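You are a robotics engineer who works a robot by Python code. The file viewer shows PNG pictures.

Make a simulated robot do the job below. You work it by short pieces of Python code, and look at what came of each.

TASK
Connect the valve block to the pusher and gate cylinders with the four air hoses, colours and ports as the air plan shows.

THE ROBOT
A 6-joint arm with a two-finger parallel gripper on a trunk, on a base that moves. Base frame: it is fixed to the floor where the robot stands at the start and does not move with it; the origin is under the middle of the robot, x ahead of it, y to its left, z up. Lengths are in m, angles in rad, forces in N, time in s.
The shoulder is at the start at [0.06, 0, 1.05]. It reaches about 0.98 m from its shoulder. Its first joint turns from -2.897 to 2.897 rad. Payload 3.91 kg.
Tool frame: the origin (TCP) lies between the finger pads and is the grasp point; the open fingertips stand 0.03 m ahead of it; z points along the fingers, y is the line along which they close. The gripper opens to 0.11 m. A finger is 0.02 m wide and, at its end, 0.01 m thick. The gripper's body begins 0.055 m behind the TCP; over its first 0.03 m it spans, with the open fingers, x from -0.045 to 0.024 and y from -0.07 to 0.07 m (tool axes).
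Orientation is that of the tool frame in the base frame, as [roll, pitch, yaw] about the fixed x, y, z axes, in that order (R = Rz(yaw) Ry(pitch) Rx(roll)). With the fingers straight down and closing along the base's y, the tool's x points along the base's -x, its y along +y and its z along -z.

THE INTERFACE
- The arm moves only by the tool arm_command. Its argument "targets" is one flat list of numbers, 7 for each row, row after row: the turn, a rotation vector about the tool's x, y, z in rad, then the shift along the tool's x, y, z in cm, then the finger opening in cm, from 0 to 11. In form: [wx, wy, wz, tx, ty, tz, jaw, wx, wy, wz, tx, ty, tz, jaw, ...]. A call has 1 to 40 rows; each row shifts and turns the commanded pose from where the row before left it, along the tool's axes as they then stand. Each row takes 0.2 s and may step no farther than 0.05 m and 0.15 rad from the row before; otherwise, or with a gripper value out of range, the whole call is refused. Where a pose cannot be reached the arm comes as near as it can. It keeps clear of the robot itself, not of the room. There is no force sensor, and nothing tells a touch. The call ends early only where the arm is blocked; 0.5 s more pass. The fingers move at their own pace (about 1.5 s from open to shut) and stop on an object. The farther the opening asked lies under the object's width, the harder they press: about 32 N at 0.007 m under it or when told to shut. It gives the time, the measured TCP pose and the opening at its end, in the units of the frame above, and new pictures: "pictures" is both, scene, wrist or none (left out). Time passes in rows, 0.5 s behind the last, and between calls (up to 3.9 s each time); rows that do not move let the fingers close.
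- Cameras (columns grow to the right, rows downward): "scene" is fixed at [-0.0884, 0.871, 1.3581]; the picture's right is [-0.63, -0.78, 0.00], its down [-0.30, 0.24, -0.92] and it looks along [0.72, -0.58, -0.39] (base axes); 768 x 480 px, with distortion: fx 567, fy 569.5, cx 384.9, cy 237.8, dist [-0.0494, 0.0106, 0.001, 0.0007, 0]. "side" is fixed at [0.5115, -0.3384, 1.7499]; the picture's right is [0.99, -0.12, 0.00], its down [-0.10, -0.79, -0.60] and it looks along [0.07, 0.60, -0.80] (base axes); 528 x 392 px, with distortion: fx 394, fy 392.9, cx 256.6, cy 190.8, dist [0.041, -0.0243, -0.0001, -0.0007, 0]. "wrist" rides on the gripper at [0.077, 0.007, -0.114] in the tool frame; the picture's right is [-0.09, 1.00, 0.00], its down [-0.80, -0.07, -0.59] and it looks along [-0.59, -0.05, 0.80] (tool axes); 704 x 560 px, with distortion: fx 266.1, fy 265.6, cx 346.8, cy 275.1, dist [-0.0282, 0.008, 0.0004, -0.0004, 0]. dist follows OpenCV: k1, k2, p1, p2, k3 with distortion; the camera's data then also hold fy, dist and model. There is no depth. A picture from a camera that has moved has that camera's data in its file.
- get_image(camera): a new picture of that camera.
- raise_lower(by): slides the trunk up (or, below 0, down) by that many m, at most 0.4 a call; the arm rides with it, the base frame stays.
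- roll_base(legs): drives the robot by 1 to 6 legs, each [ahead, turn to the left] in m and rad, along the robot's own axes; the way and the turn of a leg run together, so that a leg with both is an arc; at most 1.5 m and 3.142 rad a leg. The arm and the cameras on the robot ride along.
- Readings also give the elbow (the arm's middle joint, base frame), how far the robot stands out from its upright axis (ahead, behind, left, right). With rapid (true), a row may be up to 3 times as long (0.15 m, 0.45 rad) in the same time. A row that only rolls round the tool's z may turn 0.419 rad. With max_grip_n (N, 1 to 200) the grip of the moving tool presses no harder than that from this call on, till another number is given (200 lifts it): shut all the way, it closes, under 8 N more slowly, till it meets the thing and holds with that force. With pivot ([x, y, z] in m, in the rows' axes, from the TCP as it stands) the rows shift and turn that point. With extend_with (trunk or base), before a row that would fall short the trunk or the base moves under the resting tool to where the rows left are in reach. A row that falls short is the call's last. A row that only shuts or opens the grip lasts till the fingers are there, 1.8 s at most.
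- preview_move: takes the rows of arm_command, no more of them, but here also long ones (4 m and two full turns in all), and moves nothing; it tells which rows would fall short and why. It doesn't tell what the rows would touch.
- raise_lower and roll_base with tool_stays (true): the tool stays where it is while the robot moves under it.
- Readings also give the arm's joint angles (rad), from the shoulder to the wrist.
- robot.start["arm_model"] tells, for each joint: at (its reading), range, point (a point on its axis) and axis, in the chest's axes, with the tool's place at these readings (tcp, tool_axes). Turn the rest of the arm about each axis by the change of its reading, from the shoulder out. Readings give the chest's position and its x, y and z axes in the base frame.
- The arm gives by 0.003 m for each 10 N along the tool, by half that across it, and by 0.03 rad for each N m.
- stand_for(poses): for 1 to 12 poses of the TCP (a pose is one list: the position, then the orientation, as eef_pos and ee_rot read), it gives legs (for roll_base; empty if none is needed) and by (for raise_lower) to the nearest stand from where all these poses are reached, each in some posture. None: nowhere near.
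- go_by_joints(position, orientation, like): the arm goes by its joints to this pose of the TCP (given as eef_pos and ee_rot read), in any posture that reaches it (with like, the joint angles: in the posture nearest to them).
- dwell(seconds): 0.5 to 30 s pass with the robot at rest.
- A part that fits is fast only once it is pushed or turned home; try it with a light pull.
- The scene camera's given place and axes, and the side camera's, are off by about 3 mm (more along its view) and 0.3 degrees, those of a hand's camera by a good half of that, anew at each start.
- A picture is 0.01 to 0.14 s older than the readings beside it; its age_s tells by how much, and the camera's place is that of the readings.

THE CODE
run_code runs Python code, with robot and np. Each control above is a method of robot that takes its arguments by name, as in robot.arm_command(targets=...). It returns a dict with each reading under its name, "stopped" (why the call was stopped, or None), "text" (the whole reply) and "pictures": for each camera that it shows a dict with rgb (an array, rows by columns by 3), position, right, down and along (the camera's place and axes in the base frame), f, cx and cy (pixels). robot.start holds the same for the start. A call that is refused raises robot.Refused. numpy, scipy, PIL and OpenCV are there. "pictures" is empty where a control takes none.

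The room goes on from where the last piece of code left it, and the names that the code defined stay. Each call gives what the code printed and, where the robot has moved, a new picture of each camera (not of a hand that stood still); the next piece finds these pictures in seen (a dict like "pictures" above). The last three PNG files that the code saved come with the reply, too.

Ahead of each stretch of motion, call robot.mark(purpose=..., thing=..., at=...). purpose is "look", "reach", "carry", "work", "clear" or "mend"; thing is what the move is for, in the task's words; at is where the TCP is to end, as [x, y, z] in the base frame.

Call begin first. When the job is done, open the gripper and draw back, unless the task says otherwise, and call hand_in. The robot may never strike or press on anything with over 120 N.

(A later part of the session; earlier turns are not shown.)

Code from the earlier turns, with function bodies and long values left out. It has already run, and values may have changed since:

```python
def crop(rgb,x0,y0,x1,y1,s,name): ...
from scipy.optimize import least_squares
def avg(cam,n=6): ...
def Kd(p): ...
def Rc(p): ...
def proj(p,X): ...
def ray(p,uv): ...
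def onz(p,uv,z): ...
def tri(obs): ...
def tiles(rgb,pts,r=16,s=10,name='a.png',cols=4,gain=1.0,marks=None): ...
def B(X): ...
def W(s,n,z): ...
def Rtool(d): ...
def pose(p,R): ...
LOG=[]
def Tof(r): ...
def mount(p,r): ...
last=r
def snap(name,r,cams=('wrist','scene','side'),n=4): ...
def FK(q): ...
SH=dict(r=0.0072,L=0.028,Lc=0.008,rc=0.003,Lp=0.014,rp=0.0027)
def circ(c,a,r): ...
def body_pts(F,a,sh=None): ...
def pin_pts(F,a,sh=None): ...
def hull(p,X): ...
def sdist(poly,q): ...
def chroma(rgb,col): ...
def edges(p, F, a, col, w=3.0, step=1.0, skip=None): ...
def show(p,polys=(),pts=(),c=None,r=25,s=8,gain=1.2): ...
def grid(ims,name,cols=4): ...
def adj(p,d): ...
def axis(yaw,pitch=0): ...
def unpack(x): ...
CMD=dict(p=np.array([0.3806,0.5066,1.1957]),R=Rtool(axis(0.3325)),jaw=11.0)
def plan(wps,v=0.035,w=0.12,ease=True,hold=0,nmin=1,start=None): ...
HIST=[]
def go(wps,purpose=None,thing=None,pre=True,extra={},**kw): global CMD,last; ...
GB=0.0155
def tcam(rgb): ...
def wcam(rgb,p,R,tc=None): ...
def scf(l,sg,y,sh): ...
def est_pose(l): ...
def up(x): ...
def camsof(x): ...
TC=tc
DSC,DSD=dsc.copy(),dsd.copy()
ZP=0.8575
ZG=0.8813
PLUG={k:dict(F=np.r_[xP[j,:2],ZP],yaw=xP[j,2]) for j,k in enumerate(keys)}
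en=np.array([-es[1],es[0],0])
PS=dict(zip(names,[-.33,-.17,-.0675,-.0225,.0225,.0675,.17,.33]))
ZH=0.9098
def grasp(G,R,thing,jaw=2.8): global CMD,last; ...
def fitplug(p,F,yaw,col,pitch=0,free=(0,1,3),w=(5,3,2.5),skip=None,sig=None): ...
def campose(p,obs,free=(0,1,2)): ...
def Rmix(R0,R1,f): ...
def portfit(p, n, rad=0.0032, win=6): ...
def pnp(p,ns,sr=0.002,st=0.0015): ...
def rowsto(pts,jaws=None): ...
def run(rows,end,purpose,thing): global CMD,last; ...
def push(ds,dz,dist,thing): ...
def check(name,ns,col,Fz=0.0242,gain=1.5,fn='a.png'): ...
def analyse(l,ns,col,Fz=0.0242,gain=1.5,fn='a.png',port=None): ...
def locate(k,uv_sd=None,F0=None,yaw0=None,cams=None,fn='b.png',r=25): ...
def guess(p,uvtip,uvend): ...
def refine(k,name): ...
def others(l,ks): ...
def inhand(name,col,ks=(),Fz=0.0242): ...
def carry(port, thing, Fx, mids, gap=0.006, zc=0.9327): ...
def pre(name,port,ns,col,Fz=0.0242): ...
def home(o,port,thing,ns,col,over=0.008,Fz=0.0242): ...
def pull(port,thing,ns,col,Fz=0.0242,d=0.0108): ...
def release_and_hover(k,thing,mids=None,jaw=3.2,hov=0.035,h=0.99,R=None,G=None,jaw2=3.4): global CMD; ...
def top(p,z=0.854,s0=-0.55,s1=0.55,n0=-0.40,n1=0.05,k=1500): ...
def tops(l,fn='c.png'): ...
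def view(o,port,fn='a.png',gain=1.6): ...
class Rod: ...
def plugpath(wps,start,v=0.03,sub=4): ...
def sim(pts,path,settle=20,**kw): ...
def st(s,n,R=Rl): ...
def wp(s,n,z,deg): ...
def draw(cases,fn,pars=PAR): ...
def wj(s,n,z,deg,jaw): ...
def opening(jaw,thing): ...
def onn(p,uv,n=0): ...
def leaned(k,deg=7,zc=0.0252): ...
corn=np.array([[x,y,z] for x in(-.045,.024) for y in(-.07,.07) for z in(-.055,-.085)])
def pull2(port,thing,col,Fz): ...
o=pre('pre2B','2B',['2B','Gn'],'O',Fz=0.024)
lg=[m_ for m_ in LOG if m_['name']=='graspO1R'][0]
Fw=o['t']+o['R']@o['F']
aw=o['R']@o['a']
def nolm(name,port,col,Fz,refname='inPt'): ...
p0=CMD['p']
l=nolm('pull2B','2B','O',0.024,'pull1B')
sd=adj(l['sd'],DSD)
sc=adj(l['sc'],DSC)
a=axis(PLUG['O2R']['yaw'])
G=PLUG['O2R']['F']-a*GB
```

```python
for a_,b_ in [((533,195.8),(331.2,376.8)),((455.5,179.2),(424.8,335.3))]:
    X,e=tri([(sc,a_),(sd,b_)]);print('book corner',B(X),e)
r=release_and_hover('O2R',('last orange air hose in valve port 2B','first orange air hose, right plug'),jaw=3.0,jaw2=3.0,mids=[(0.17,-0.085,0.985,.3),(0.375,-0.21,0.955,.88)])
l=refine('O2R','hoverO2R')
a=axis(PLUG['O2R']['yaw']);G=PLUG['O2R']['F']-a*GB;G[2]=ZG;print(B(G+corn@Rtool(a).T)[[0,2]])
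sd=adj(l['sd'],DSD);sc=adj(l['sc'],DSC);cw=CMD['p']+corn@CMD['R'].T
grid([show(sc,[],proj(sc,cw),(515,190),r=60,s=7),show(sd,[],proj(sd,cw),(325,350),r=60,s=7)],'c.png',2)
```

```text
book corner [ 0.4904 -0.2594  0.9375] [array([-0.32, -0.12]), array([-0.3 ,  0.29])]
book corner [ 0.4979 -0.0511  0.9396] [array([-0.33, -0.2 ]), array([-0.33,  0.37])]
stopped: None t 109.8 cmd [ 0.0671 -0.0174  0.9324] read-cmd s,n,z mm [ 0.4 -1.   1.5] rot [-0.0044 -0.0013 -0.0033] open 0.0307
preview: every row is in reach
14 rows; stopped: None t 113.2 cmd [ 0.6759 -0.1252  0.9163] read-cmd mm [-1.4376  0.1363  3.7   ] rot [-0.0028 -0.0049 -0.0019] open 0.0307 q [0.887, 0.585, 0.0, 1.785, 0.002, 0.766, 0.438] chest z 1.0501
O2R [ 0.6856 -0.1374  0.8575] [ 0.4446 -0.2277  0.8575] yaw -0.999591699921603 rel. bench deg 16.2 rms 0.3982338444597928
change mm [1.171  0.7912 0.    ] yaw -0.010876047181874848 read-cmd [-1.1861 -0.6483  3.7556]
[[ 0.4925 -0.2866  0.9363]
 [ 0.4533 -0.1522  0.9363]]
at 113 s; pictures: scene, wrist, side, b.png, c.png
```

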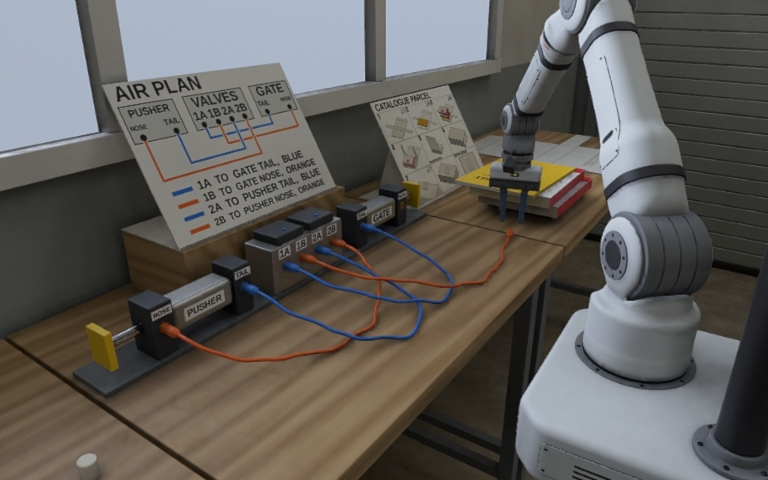

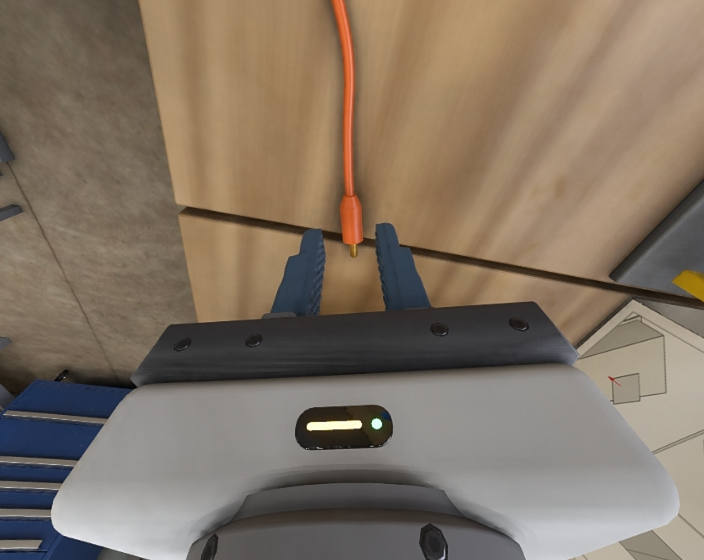

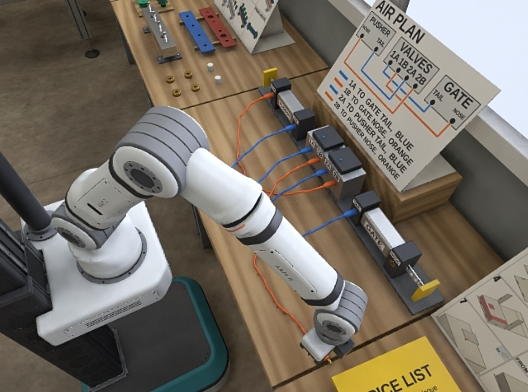

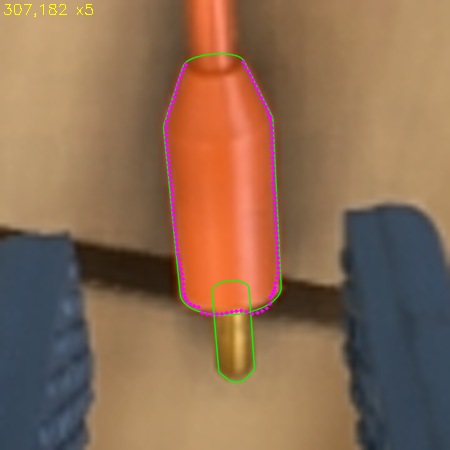

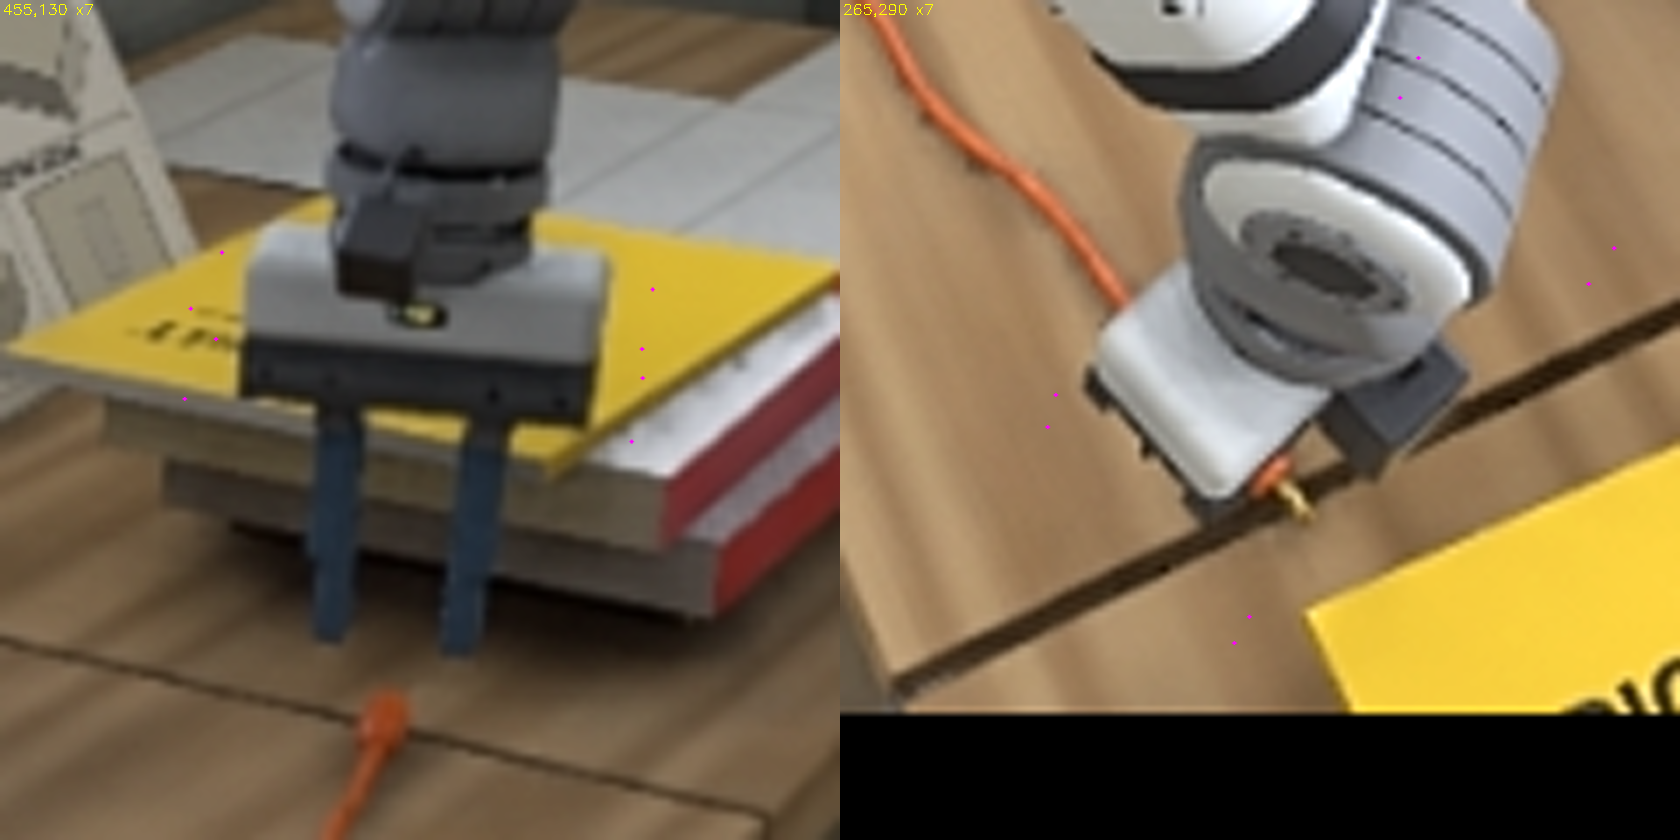

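```python
print(last['text'])
def fingers(l,cmd,r=14,s=15):
    sc=adj(l['sc'],DSC);o_=l['r']['opening']/2;t,R=cmd['p'],cmd['R']
    uv=proj(sc,[t+R@np.array([x,sg*(o_+y),0.03]) for x in(.01,-.01) for y in(0,.01) for sg in(-1,1)])
    return show(sc,[],uv,uv.mean(0),r=20,s=15,gain=1.6)
def cmd_of(l): return [h for h in HIST if h[1]['time_s']==l['r']['time_s']][0][0]
ims=[]
for nm in('hoverB2R','hoverO1R','hoverO2R'):
    m_=[q for q in LOG if q['name']==nm][0];c_=cmd_of(m_);ims.append(fingers(m_,c_))
    print(nm,'fk z-cmd',(FK(m_['r']['joint angles'])[2,3]+m_['r']['chest position'][2]-c_['p'][2])*1000)
grid(ims,'a.png',3)
for nm,k in(('hoverO2L','O2L'),('hoverO1R','O1R'),('hoverO2R','O2R')):
    m_=[q for q in LOG if q['name']==nm][0];c_=cmd_of(m_);p=wcam(m_['wr']['rgb'],c_['p'],c_['R'])
    x_,q,e=fitplug(p,PLUG[k]['F'],PLUG[k]['yaw'],'O',free=(0,1,2,3),w=(2.5,2.5));print(nm,x_,e)
```

```text
time_s: 113.2
eef_pos: [0.6745, -0.1251, 0.92]
ee_rot: [3.139, 0.005, 2.151]
opening: 0.0307
joint angles: [0.887, 0.585, 0.0, 1.785, 0.002, 0.766, 0.438]
elbow: [0.4349, 0.0257, 1.3633]
joints allow a turn about the tool's z of: [2.443, -3.316]
trunk travel left (down, up): [-0.475, 0.135]
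robot x, y, heading: [0.1551, 0.1388, 0.336]
stands out: [0.461, 0.26, 0.263, 0.476]
chest position: [0.1584, 0.1395, 1.0501]
chest axes: [[0.9452, 0.3264, -0.0001], [-0.3264, 0.9452, -0.0001], [0.0, 0.0001, 1.0]]
hoverB2R fk z-cmd -0.40785353107553046
hoverO1R fk z-cmd 0.6767125893659687
hoverO2R fk z-cmd 2.7628538431535565
hoverO2L [0.4631 0.5686 0.8581 1.8605 0.    ] 0.14974425605350125
hoverO1R [ 0.6934  0.2363  0.8576 -0.6201  0.    ] 0.2071200926952319
hoverO2R [ 0.6864 -0.1388  0.854  -1.0004  0.    ] 0.3235643199659588
at 113 s; pictures: a.png
```

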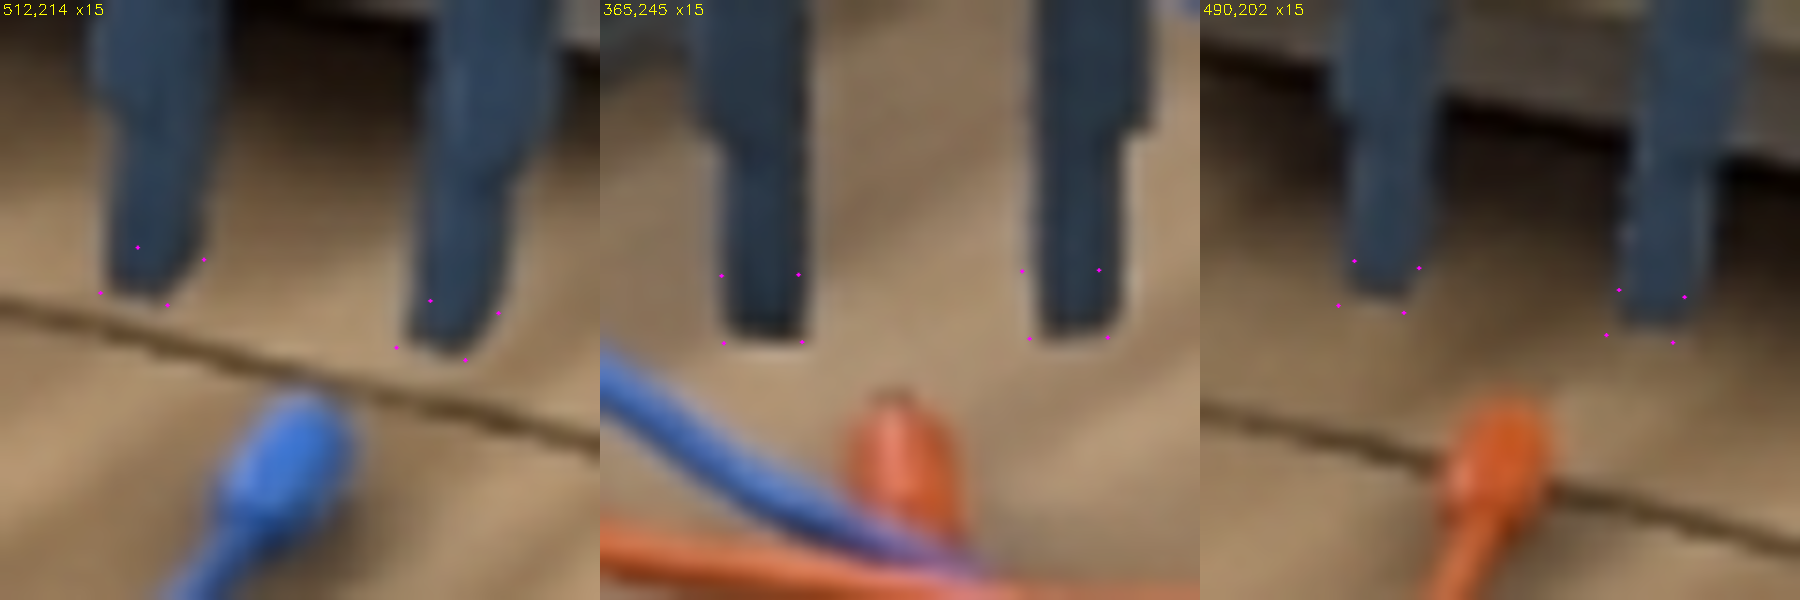

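```python
Fq=np.array([0.6863,-0.1385,ZP]);a=axis(-1.0);G=Fq-a*GB;G[2]=ZG-0.0008
r=go([(G,Rtool(a),2.6)],'reach','first orange air hose, right plug',v=0.02,pre=False)
l=snap('downO2R',last);print('read-cmd',(est_pose(l)[0]-CMD['p'])*1000,'fk',(FK(last['joint angles'])[2,3]+last['chest position'][2]-CMD['p'][2])*1000)
x_,q,e=fitplug(tcam(l['wr']['rgb']),np.array([-GB,0,0.025]),np.pi,'O',free=(0,1,2,3),w=(4,2.5,2.5));print(x_,e)
pt=tcam(l['wr']['rgb']);F,a_=x_[:3],axis(x_[3])
grid([fingers(l,CMD),show(pt,[hull(pt,body_pts(F,a_))],q,(350,252),r=50,s=6)],'a.png',2)
```

```text
4 rows; stopped: None t 114.5 cmd [ 0.6779 -0.1255  0.8805] read-cmd mm [-0.0253  0.9572  2.2   ] rot [-0.002  -0.0043 -0.0006] open 0.0264 q [0.885, 0.649, 0.0, 1.789, 0.0, 0.698, 0.449] chest z 1.0501
read-cmd [-0.1578 -0.375   2.3486] fk 2.962906418399469
[-0.016  -0.0008  0.0275  3.1502  0.    ] 0.3893130483773152
at 115 s; pictures: scene, wrist, side, a.png
```

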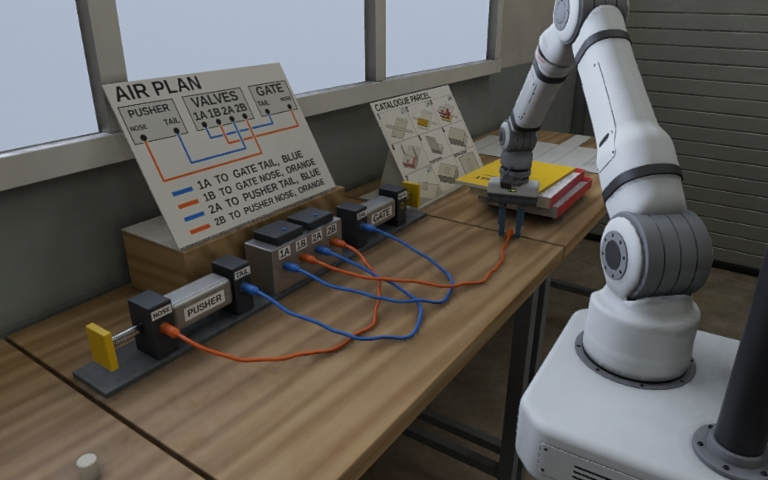

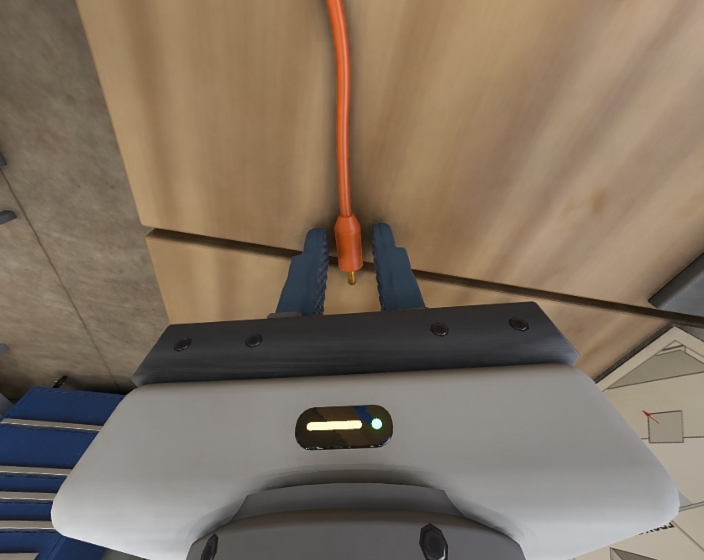

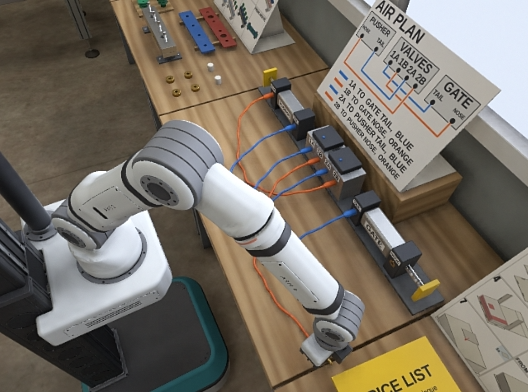

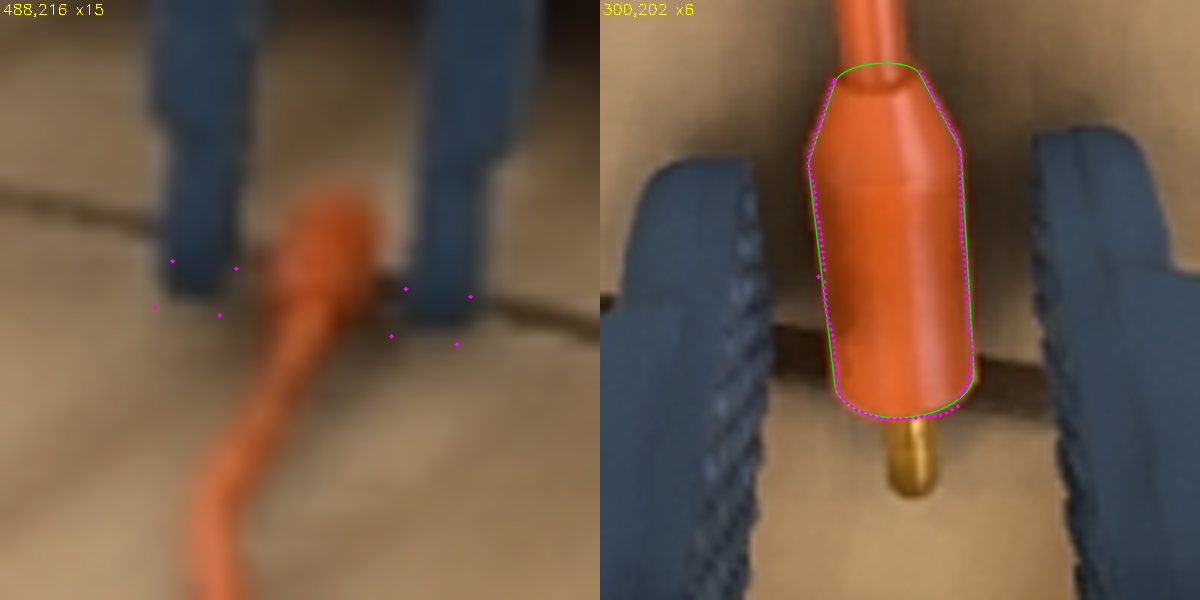

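```python
CMD['p']=CMD['p']+np.array([0,0,0.0024])
G=CMD['p']+CMD['R']@np.array([0,-0.0006,0]);G[2]=ZG-0.0003
run(*rowsto([G,G],[2.6,0]),'reach','first orange air hose, right plug')
Fh=inhand('graspO2R','O',Fz=0.0242)
print('fk',(FK(last['joint angles'])[2,3]+last['chest position'][2]-CMD['p'][2])*1000)
```

```text
stopped: None t 115.4 cmd [ 0.4311 -0.2323  0.881 ] read-cmd s,n,z mm [ 0.2 -0.5  0.3] rot [-0.002  -0.0043 -0.0006] open 0.0137
in hand [-0.0151 -0.0002  0.0242  3.147   0.    ] 0.35885038032414696 read-cmd [-0.3323 -1.142   0.6891]
fk -0.33406892201937044
at 115 s; pictures: scene, wrist, side, a.png
```

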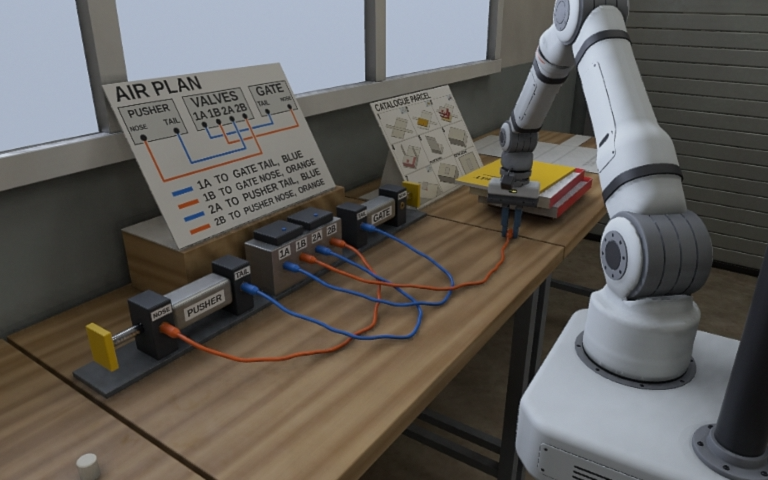

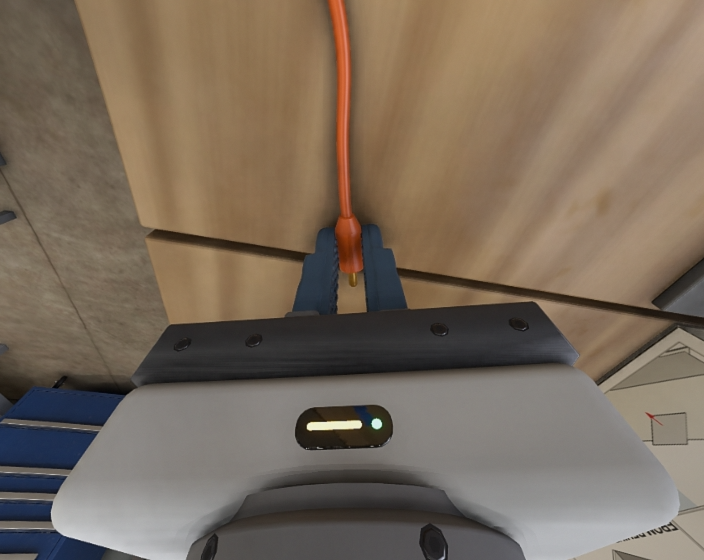

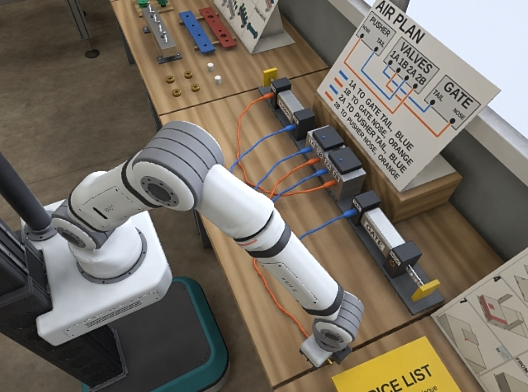

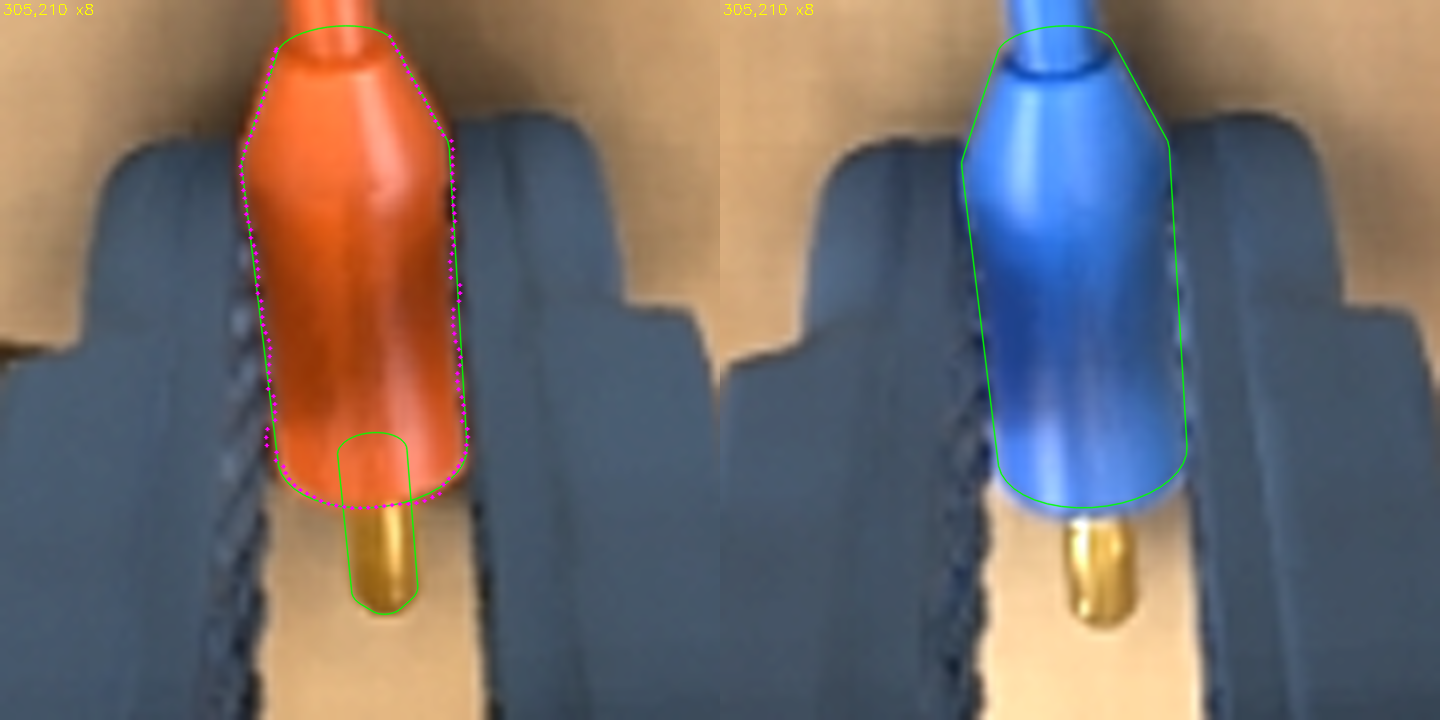

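```python
r=go([wp(.421,-.228,.912,18),wp(.38,-.14,.95,58),wp(.332,-.06,.94,89),wp(.33,-0.021+Fh[0]+0.001,.9331,90)],'carry','first orange air hose to gate nose port',v=0.03)
o=pre('preGn','Gn',['Gn'],'O',Fz=0.0242);tops(o['l'])
print('fk',(FK(last['joint angles'])[2,3]+last['chest position'][2]-CMD['p'][2])*1000)
l=o['l'];sc=adj(l['sc'],DSC);Fw=o['t']+o['R']@o['F'];aw=o['R']@o['a']
# second cue for the height: the seated plug in the gate's tail port
pw=wcam(l['wr']['rgb'],*est_pose(l));uvp=portfit(pw,'Gn')[0];qq=edges(o['cam'],W(0.17,0.0004,ZH),en,'B',w=4)
def res(d):
    pp=adj(pw,d);return np.r_[(proj(pp,W(.33,0,ZH))[0]-uvp)/.25,(sdist(hull(pp,body_pts(W(.17,.0004,ZH),en)),qq)+.04)/1.5,d[3:]/.0015,d[:3]/.002]
d=least_squares(res,np.zeros(6),loss='soft_l1',x_scale=.001).x;pp=adj(pw,d);Rt=Rc(pp).T@Rc(TC);tt=pp['position']-Rt@TC['position']
err2=B(tt+Rt@np.array([o['F'][0]-SH['Lp'],0,.0242]))-[.33,0,ZH];print('tip error with tail plug',err2*1000)
grid([show(pp,[hull(pp,body_pts(W(.17,.0004,ZH),en))],qq,proj(pp,W(.17,-.015,ZH))[0],r=42,s=7),show(sc,[hull(sc,body_pts(Fw,aw)),hull(sc,pin_pts(Fw,aw))],proj(sc,W(PS['Gn'],0,ZH)),proj(sc,Fw)[0]+[2,0],r=14,s=21,gain=1.8)],'b.png',2)
```

```text
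preview: every row is in reach
15 rows; stopped: None t 118.8 cmd [0.8378 0.0272 0.9331] read-cmd mm [-0.1935 -0.4538 -1.5   ] rot [ 0.0027 -0.0034 -0.0053] open 0.0137 q [0.543, 0.768, 0.0, 1.391, 0.005, 0.981, -0.496] chest z 1.0501
plug in hand [-0.0151 -0.0003  0.0242  3.1505  0.    ] 0.56 | pnp res [ 0.01 -0.01] tool rot about s,n,z [ 0.0028  0.0027 -0.0056]
tool [ 0.3299 -0.0353  0.9316] cmd [ 0.33   -0.0351  0.9331] read [ 0.331  -0.0344  0.9324]
plug face [ 0.3302 -0.0201  0.9074] pin tip [ 0.3304 -0.0051  0.9075]
tip error mm s,n,z [-0.0335 -5.1458 -2.3265]
fk -0.16680818640257833
tip error with tail plug [-0.0538 -5.9732 -1.3413]
at 119 s; pictures: scene, wrist, side, a.png, c.png, b.png
```

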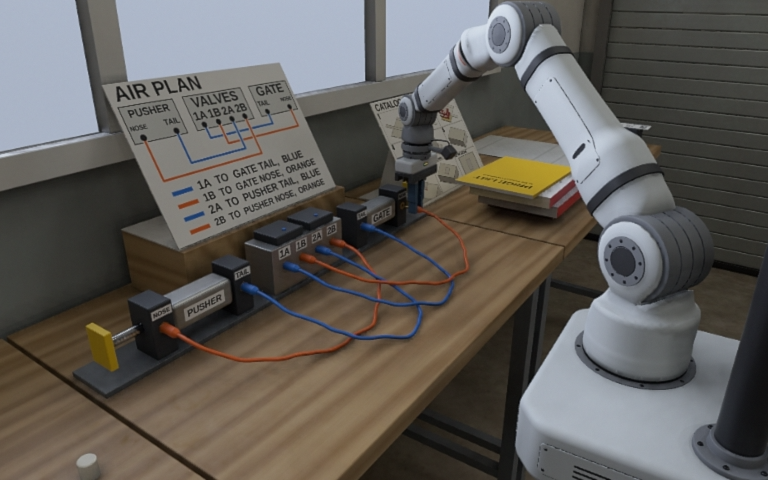

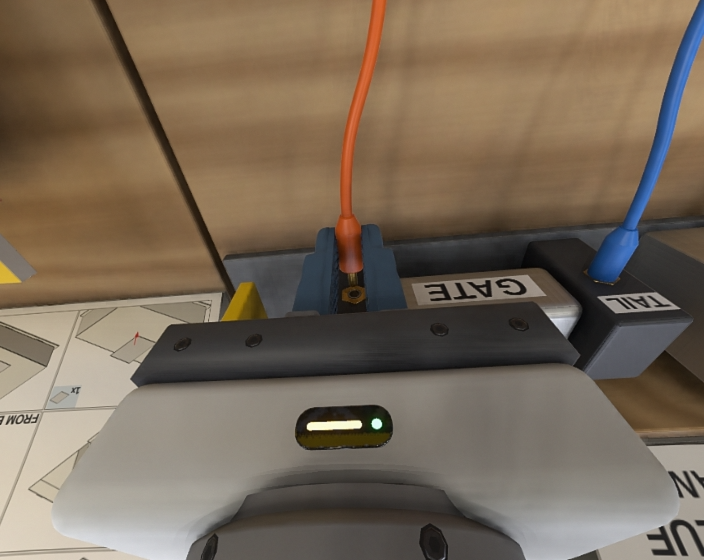

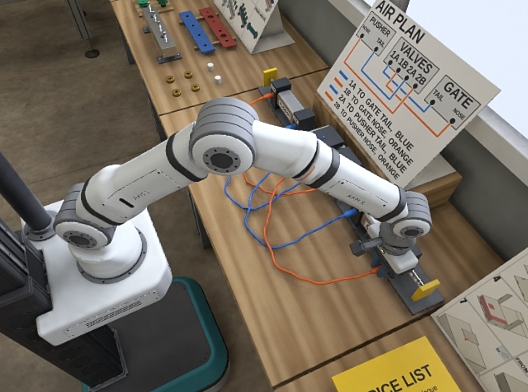

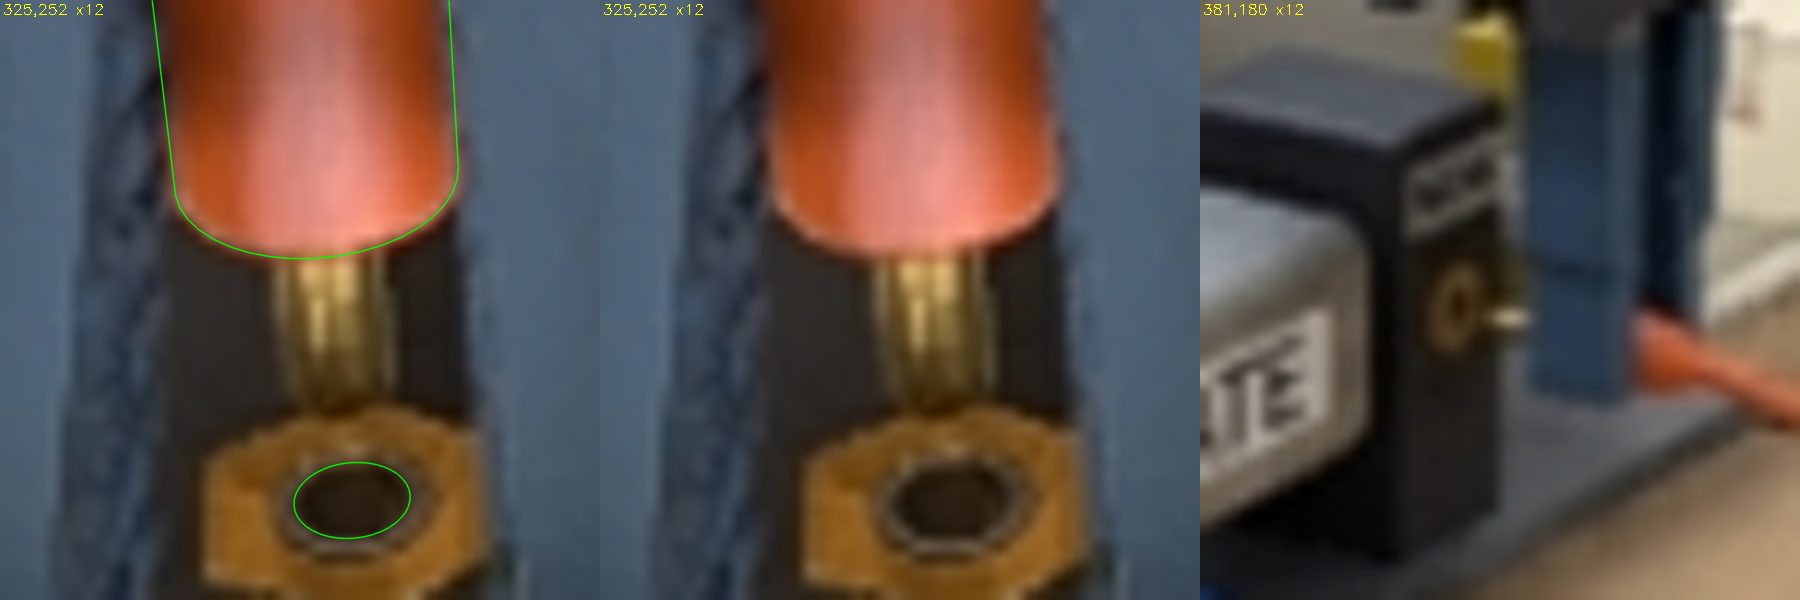

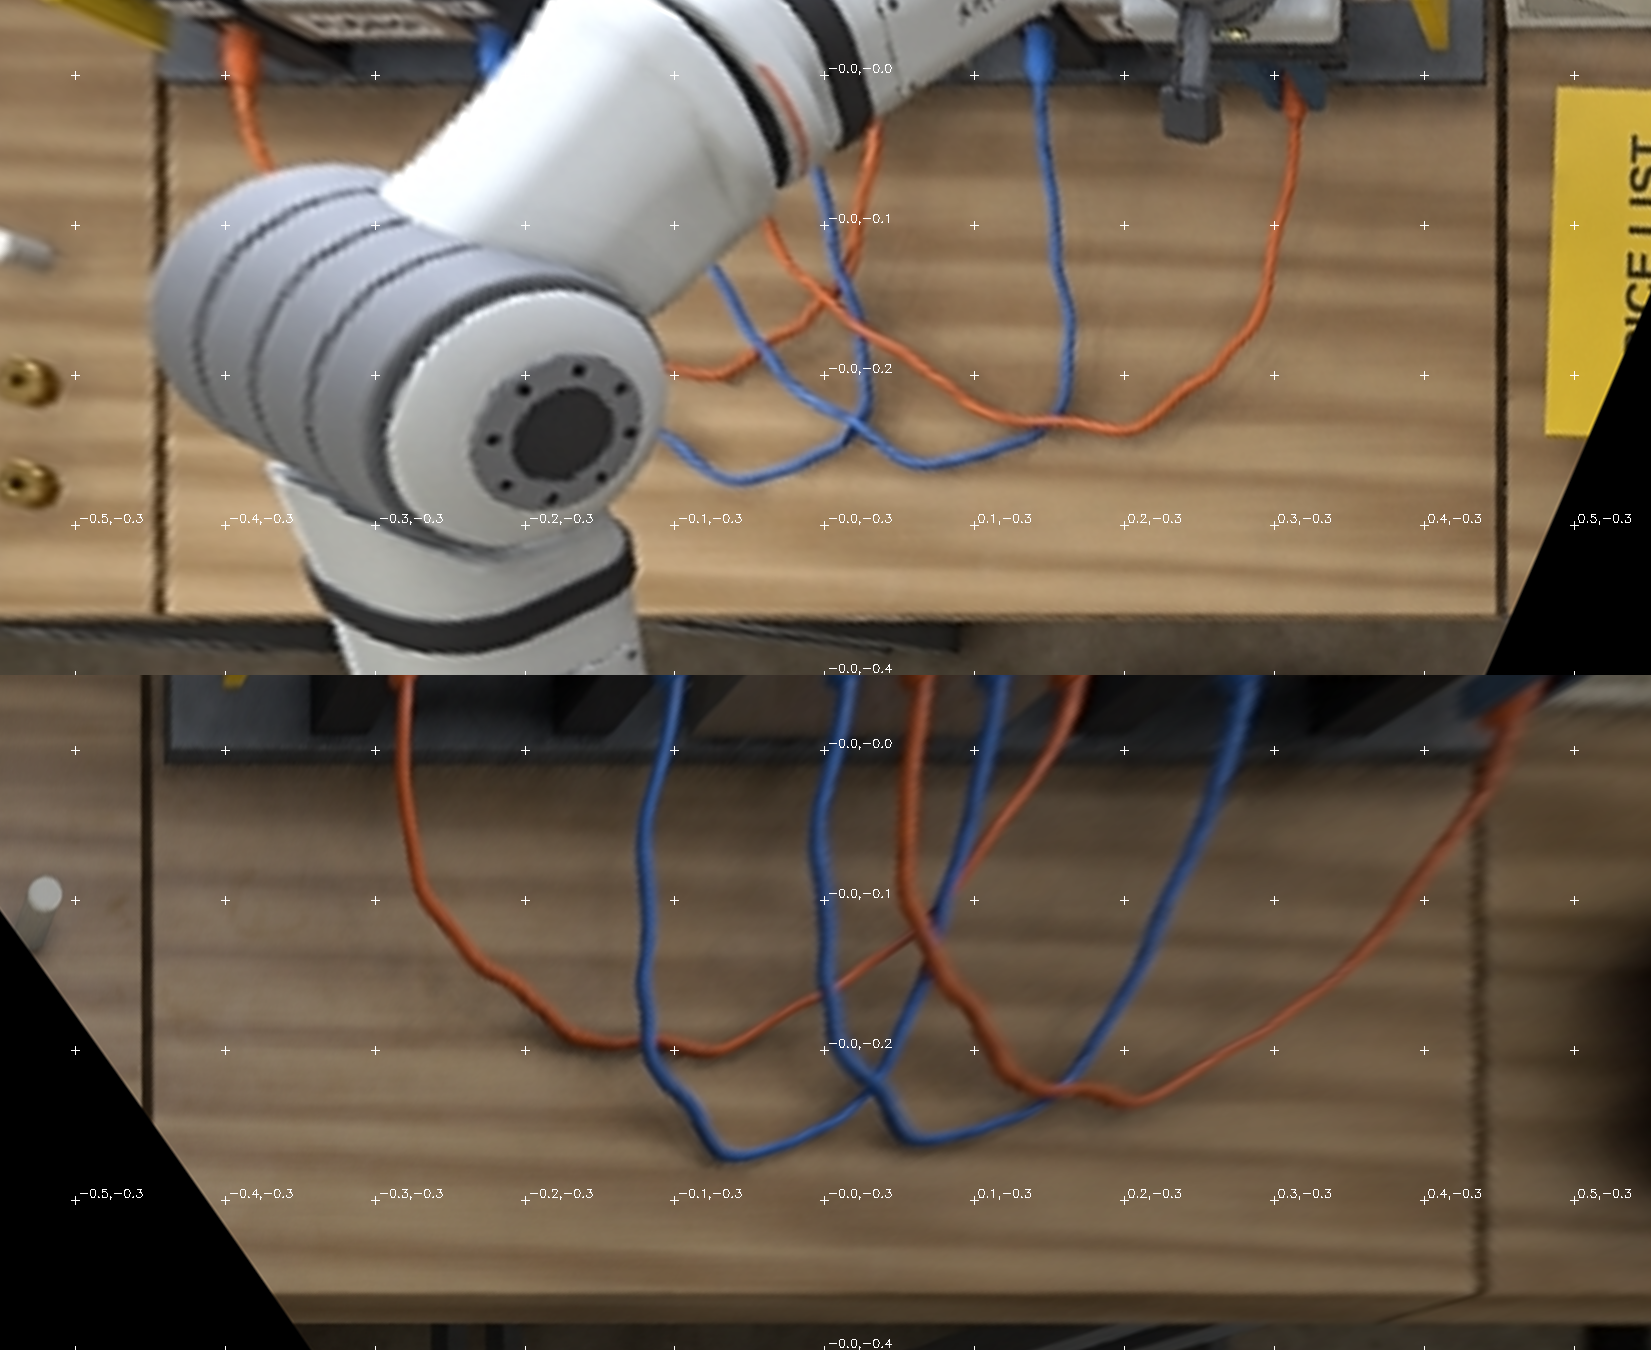

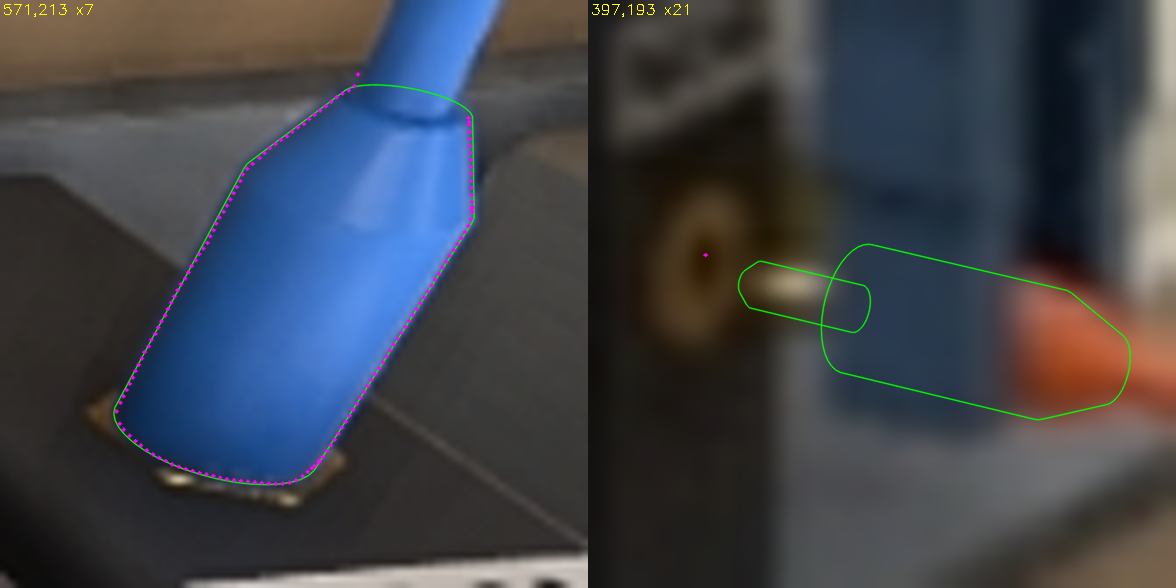

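```python
push(0,0.0013,0.006+SH['Lp']+0.0005+0.008,'first orange air hose into gate nose port')
lin=nolm('inGn','Gn','O',0.0242,'inPn')
```

```text
stopped: None t 120.9 cmd [ 0.33   -0.0056  0.9344] read-cmd s,n,z mm [-0.1 -6.4 -0.9] rot [-0.0027  0.0148  0.0017] open 0.0137
in hand [-0.0151 -0.0005  0.0242  3.1565  0.    ] read [ 0.3306 -0.0122  0.9344] cmd [ 0.33   -0.0056  0.9344] face by reading [0.331  0.0026 0.91  ]
at 121 s; pictures: scene, wrist, side, a.png
```

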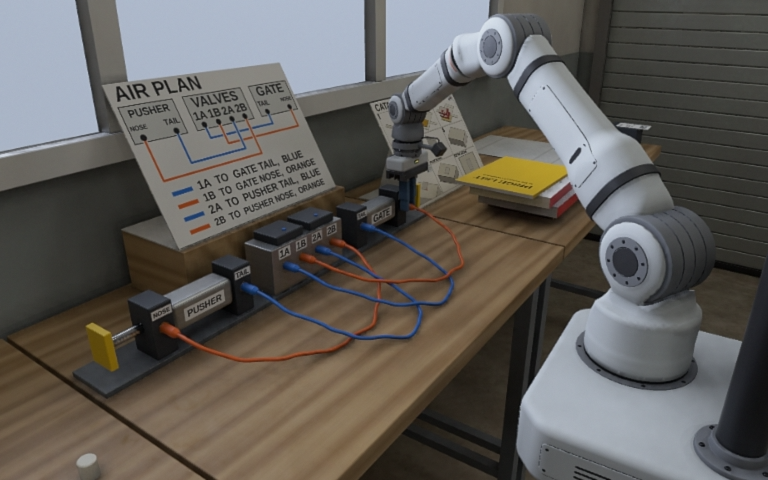

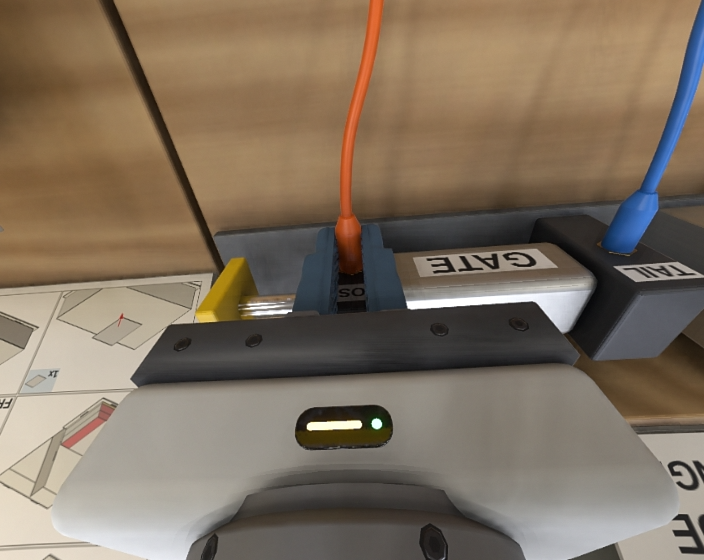

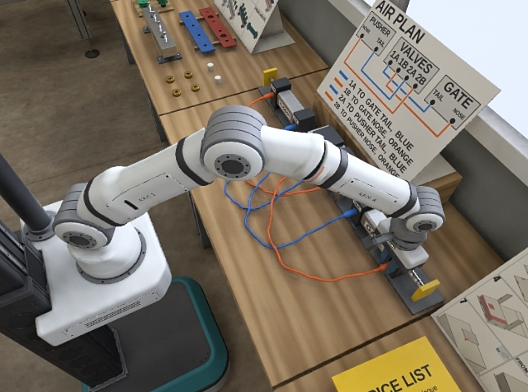

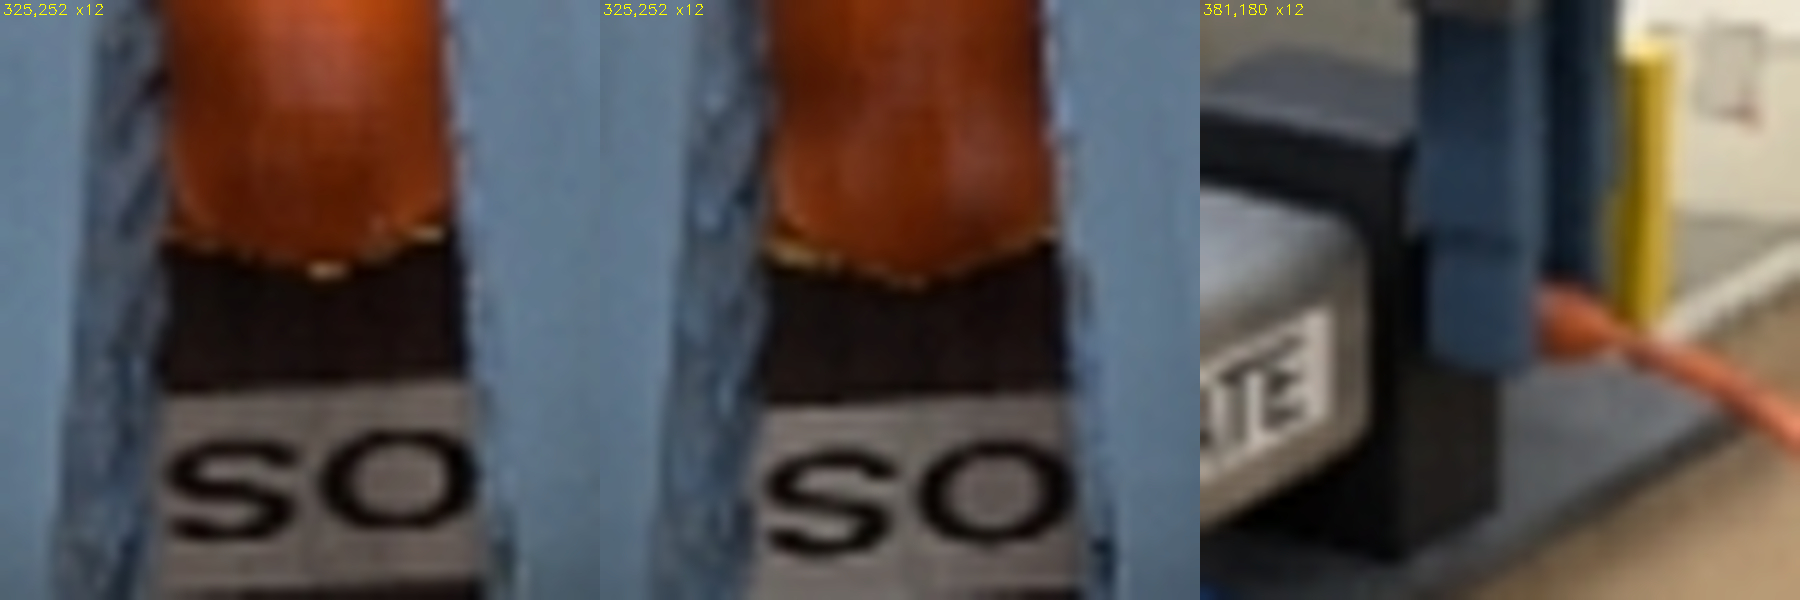

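```python
p0=CMD['p'];run(*rowsto([p0-en*.004,p0-en*.008,p0-en*.0108]),'work','first orange air hose in gate nose port, light pull')
l=nolm('pullGn','Gn','O',0.0242,'inGn')
```

```text
stopped: None t 121.8 cmd [ 0.33   -0.0164  0.9344] read-cmd s,n,z mm [-0.2  3.9 -1.4] rot [-0.003  -0.0061  0.0037] open 0.0137
in hand [-0.0152 -0.0006  0.0242  3.1579  0.    ] read [ 0.3305 -0.0123  0.9334] cmd [ 0.33   -0.0164  0.9344] face by reading [0.3311 0.003  0.9093]
at 122 s; pictures: scene, wrist, side, a.png
```

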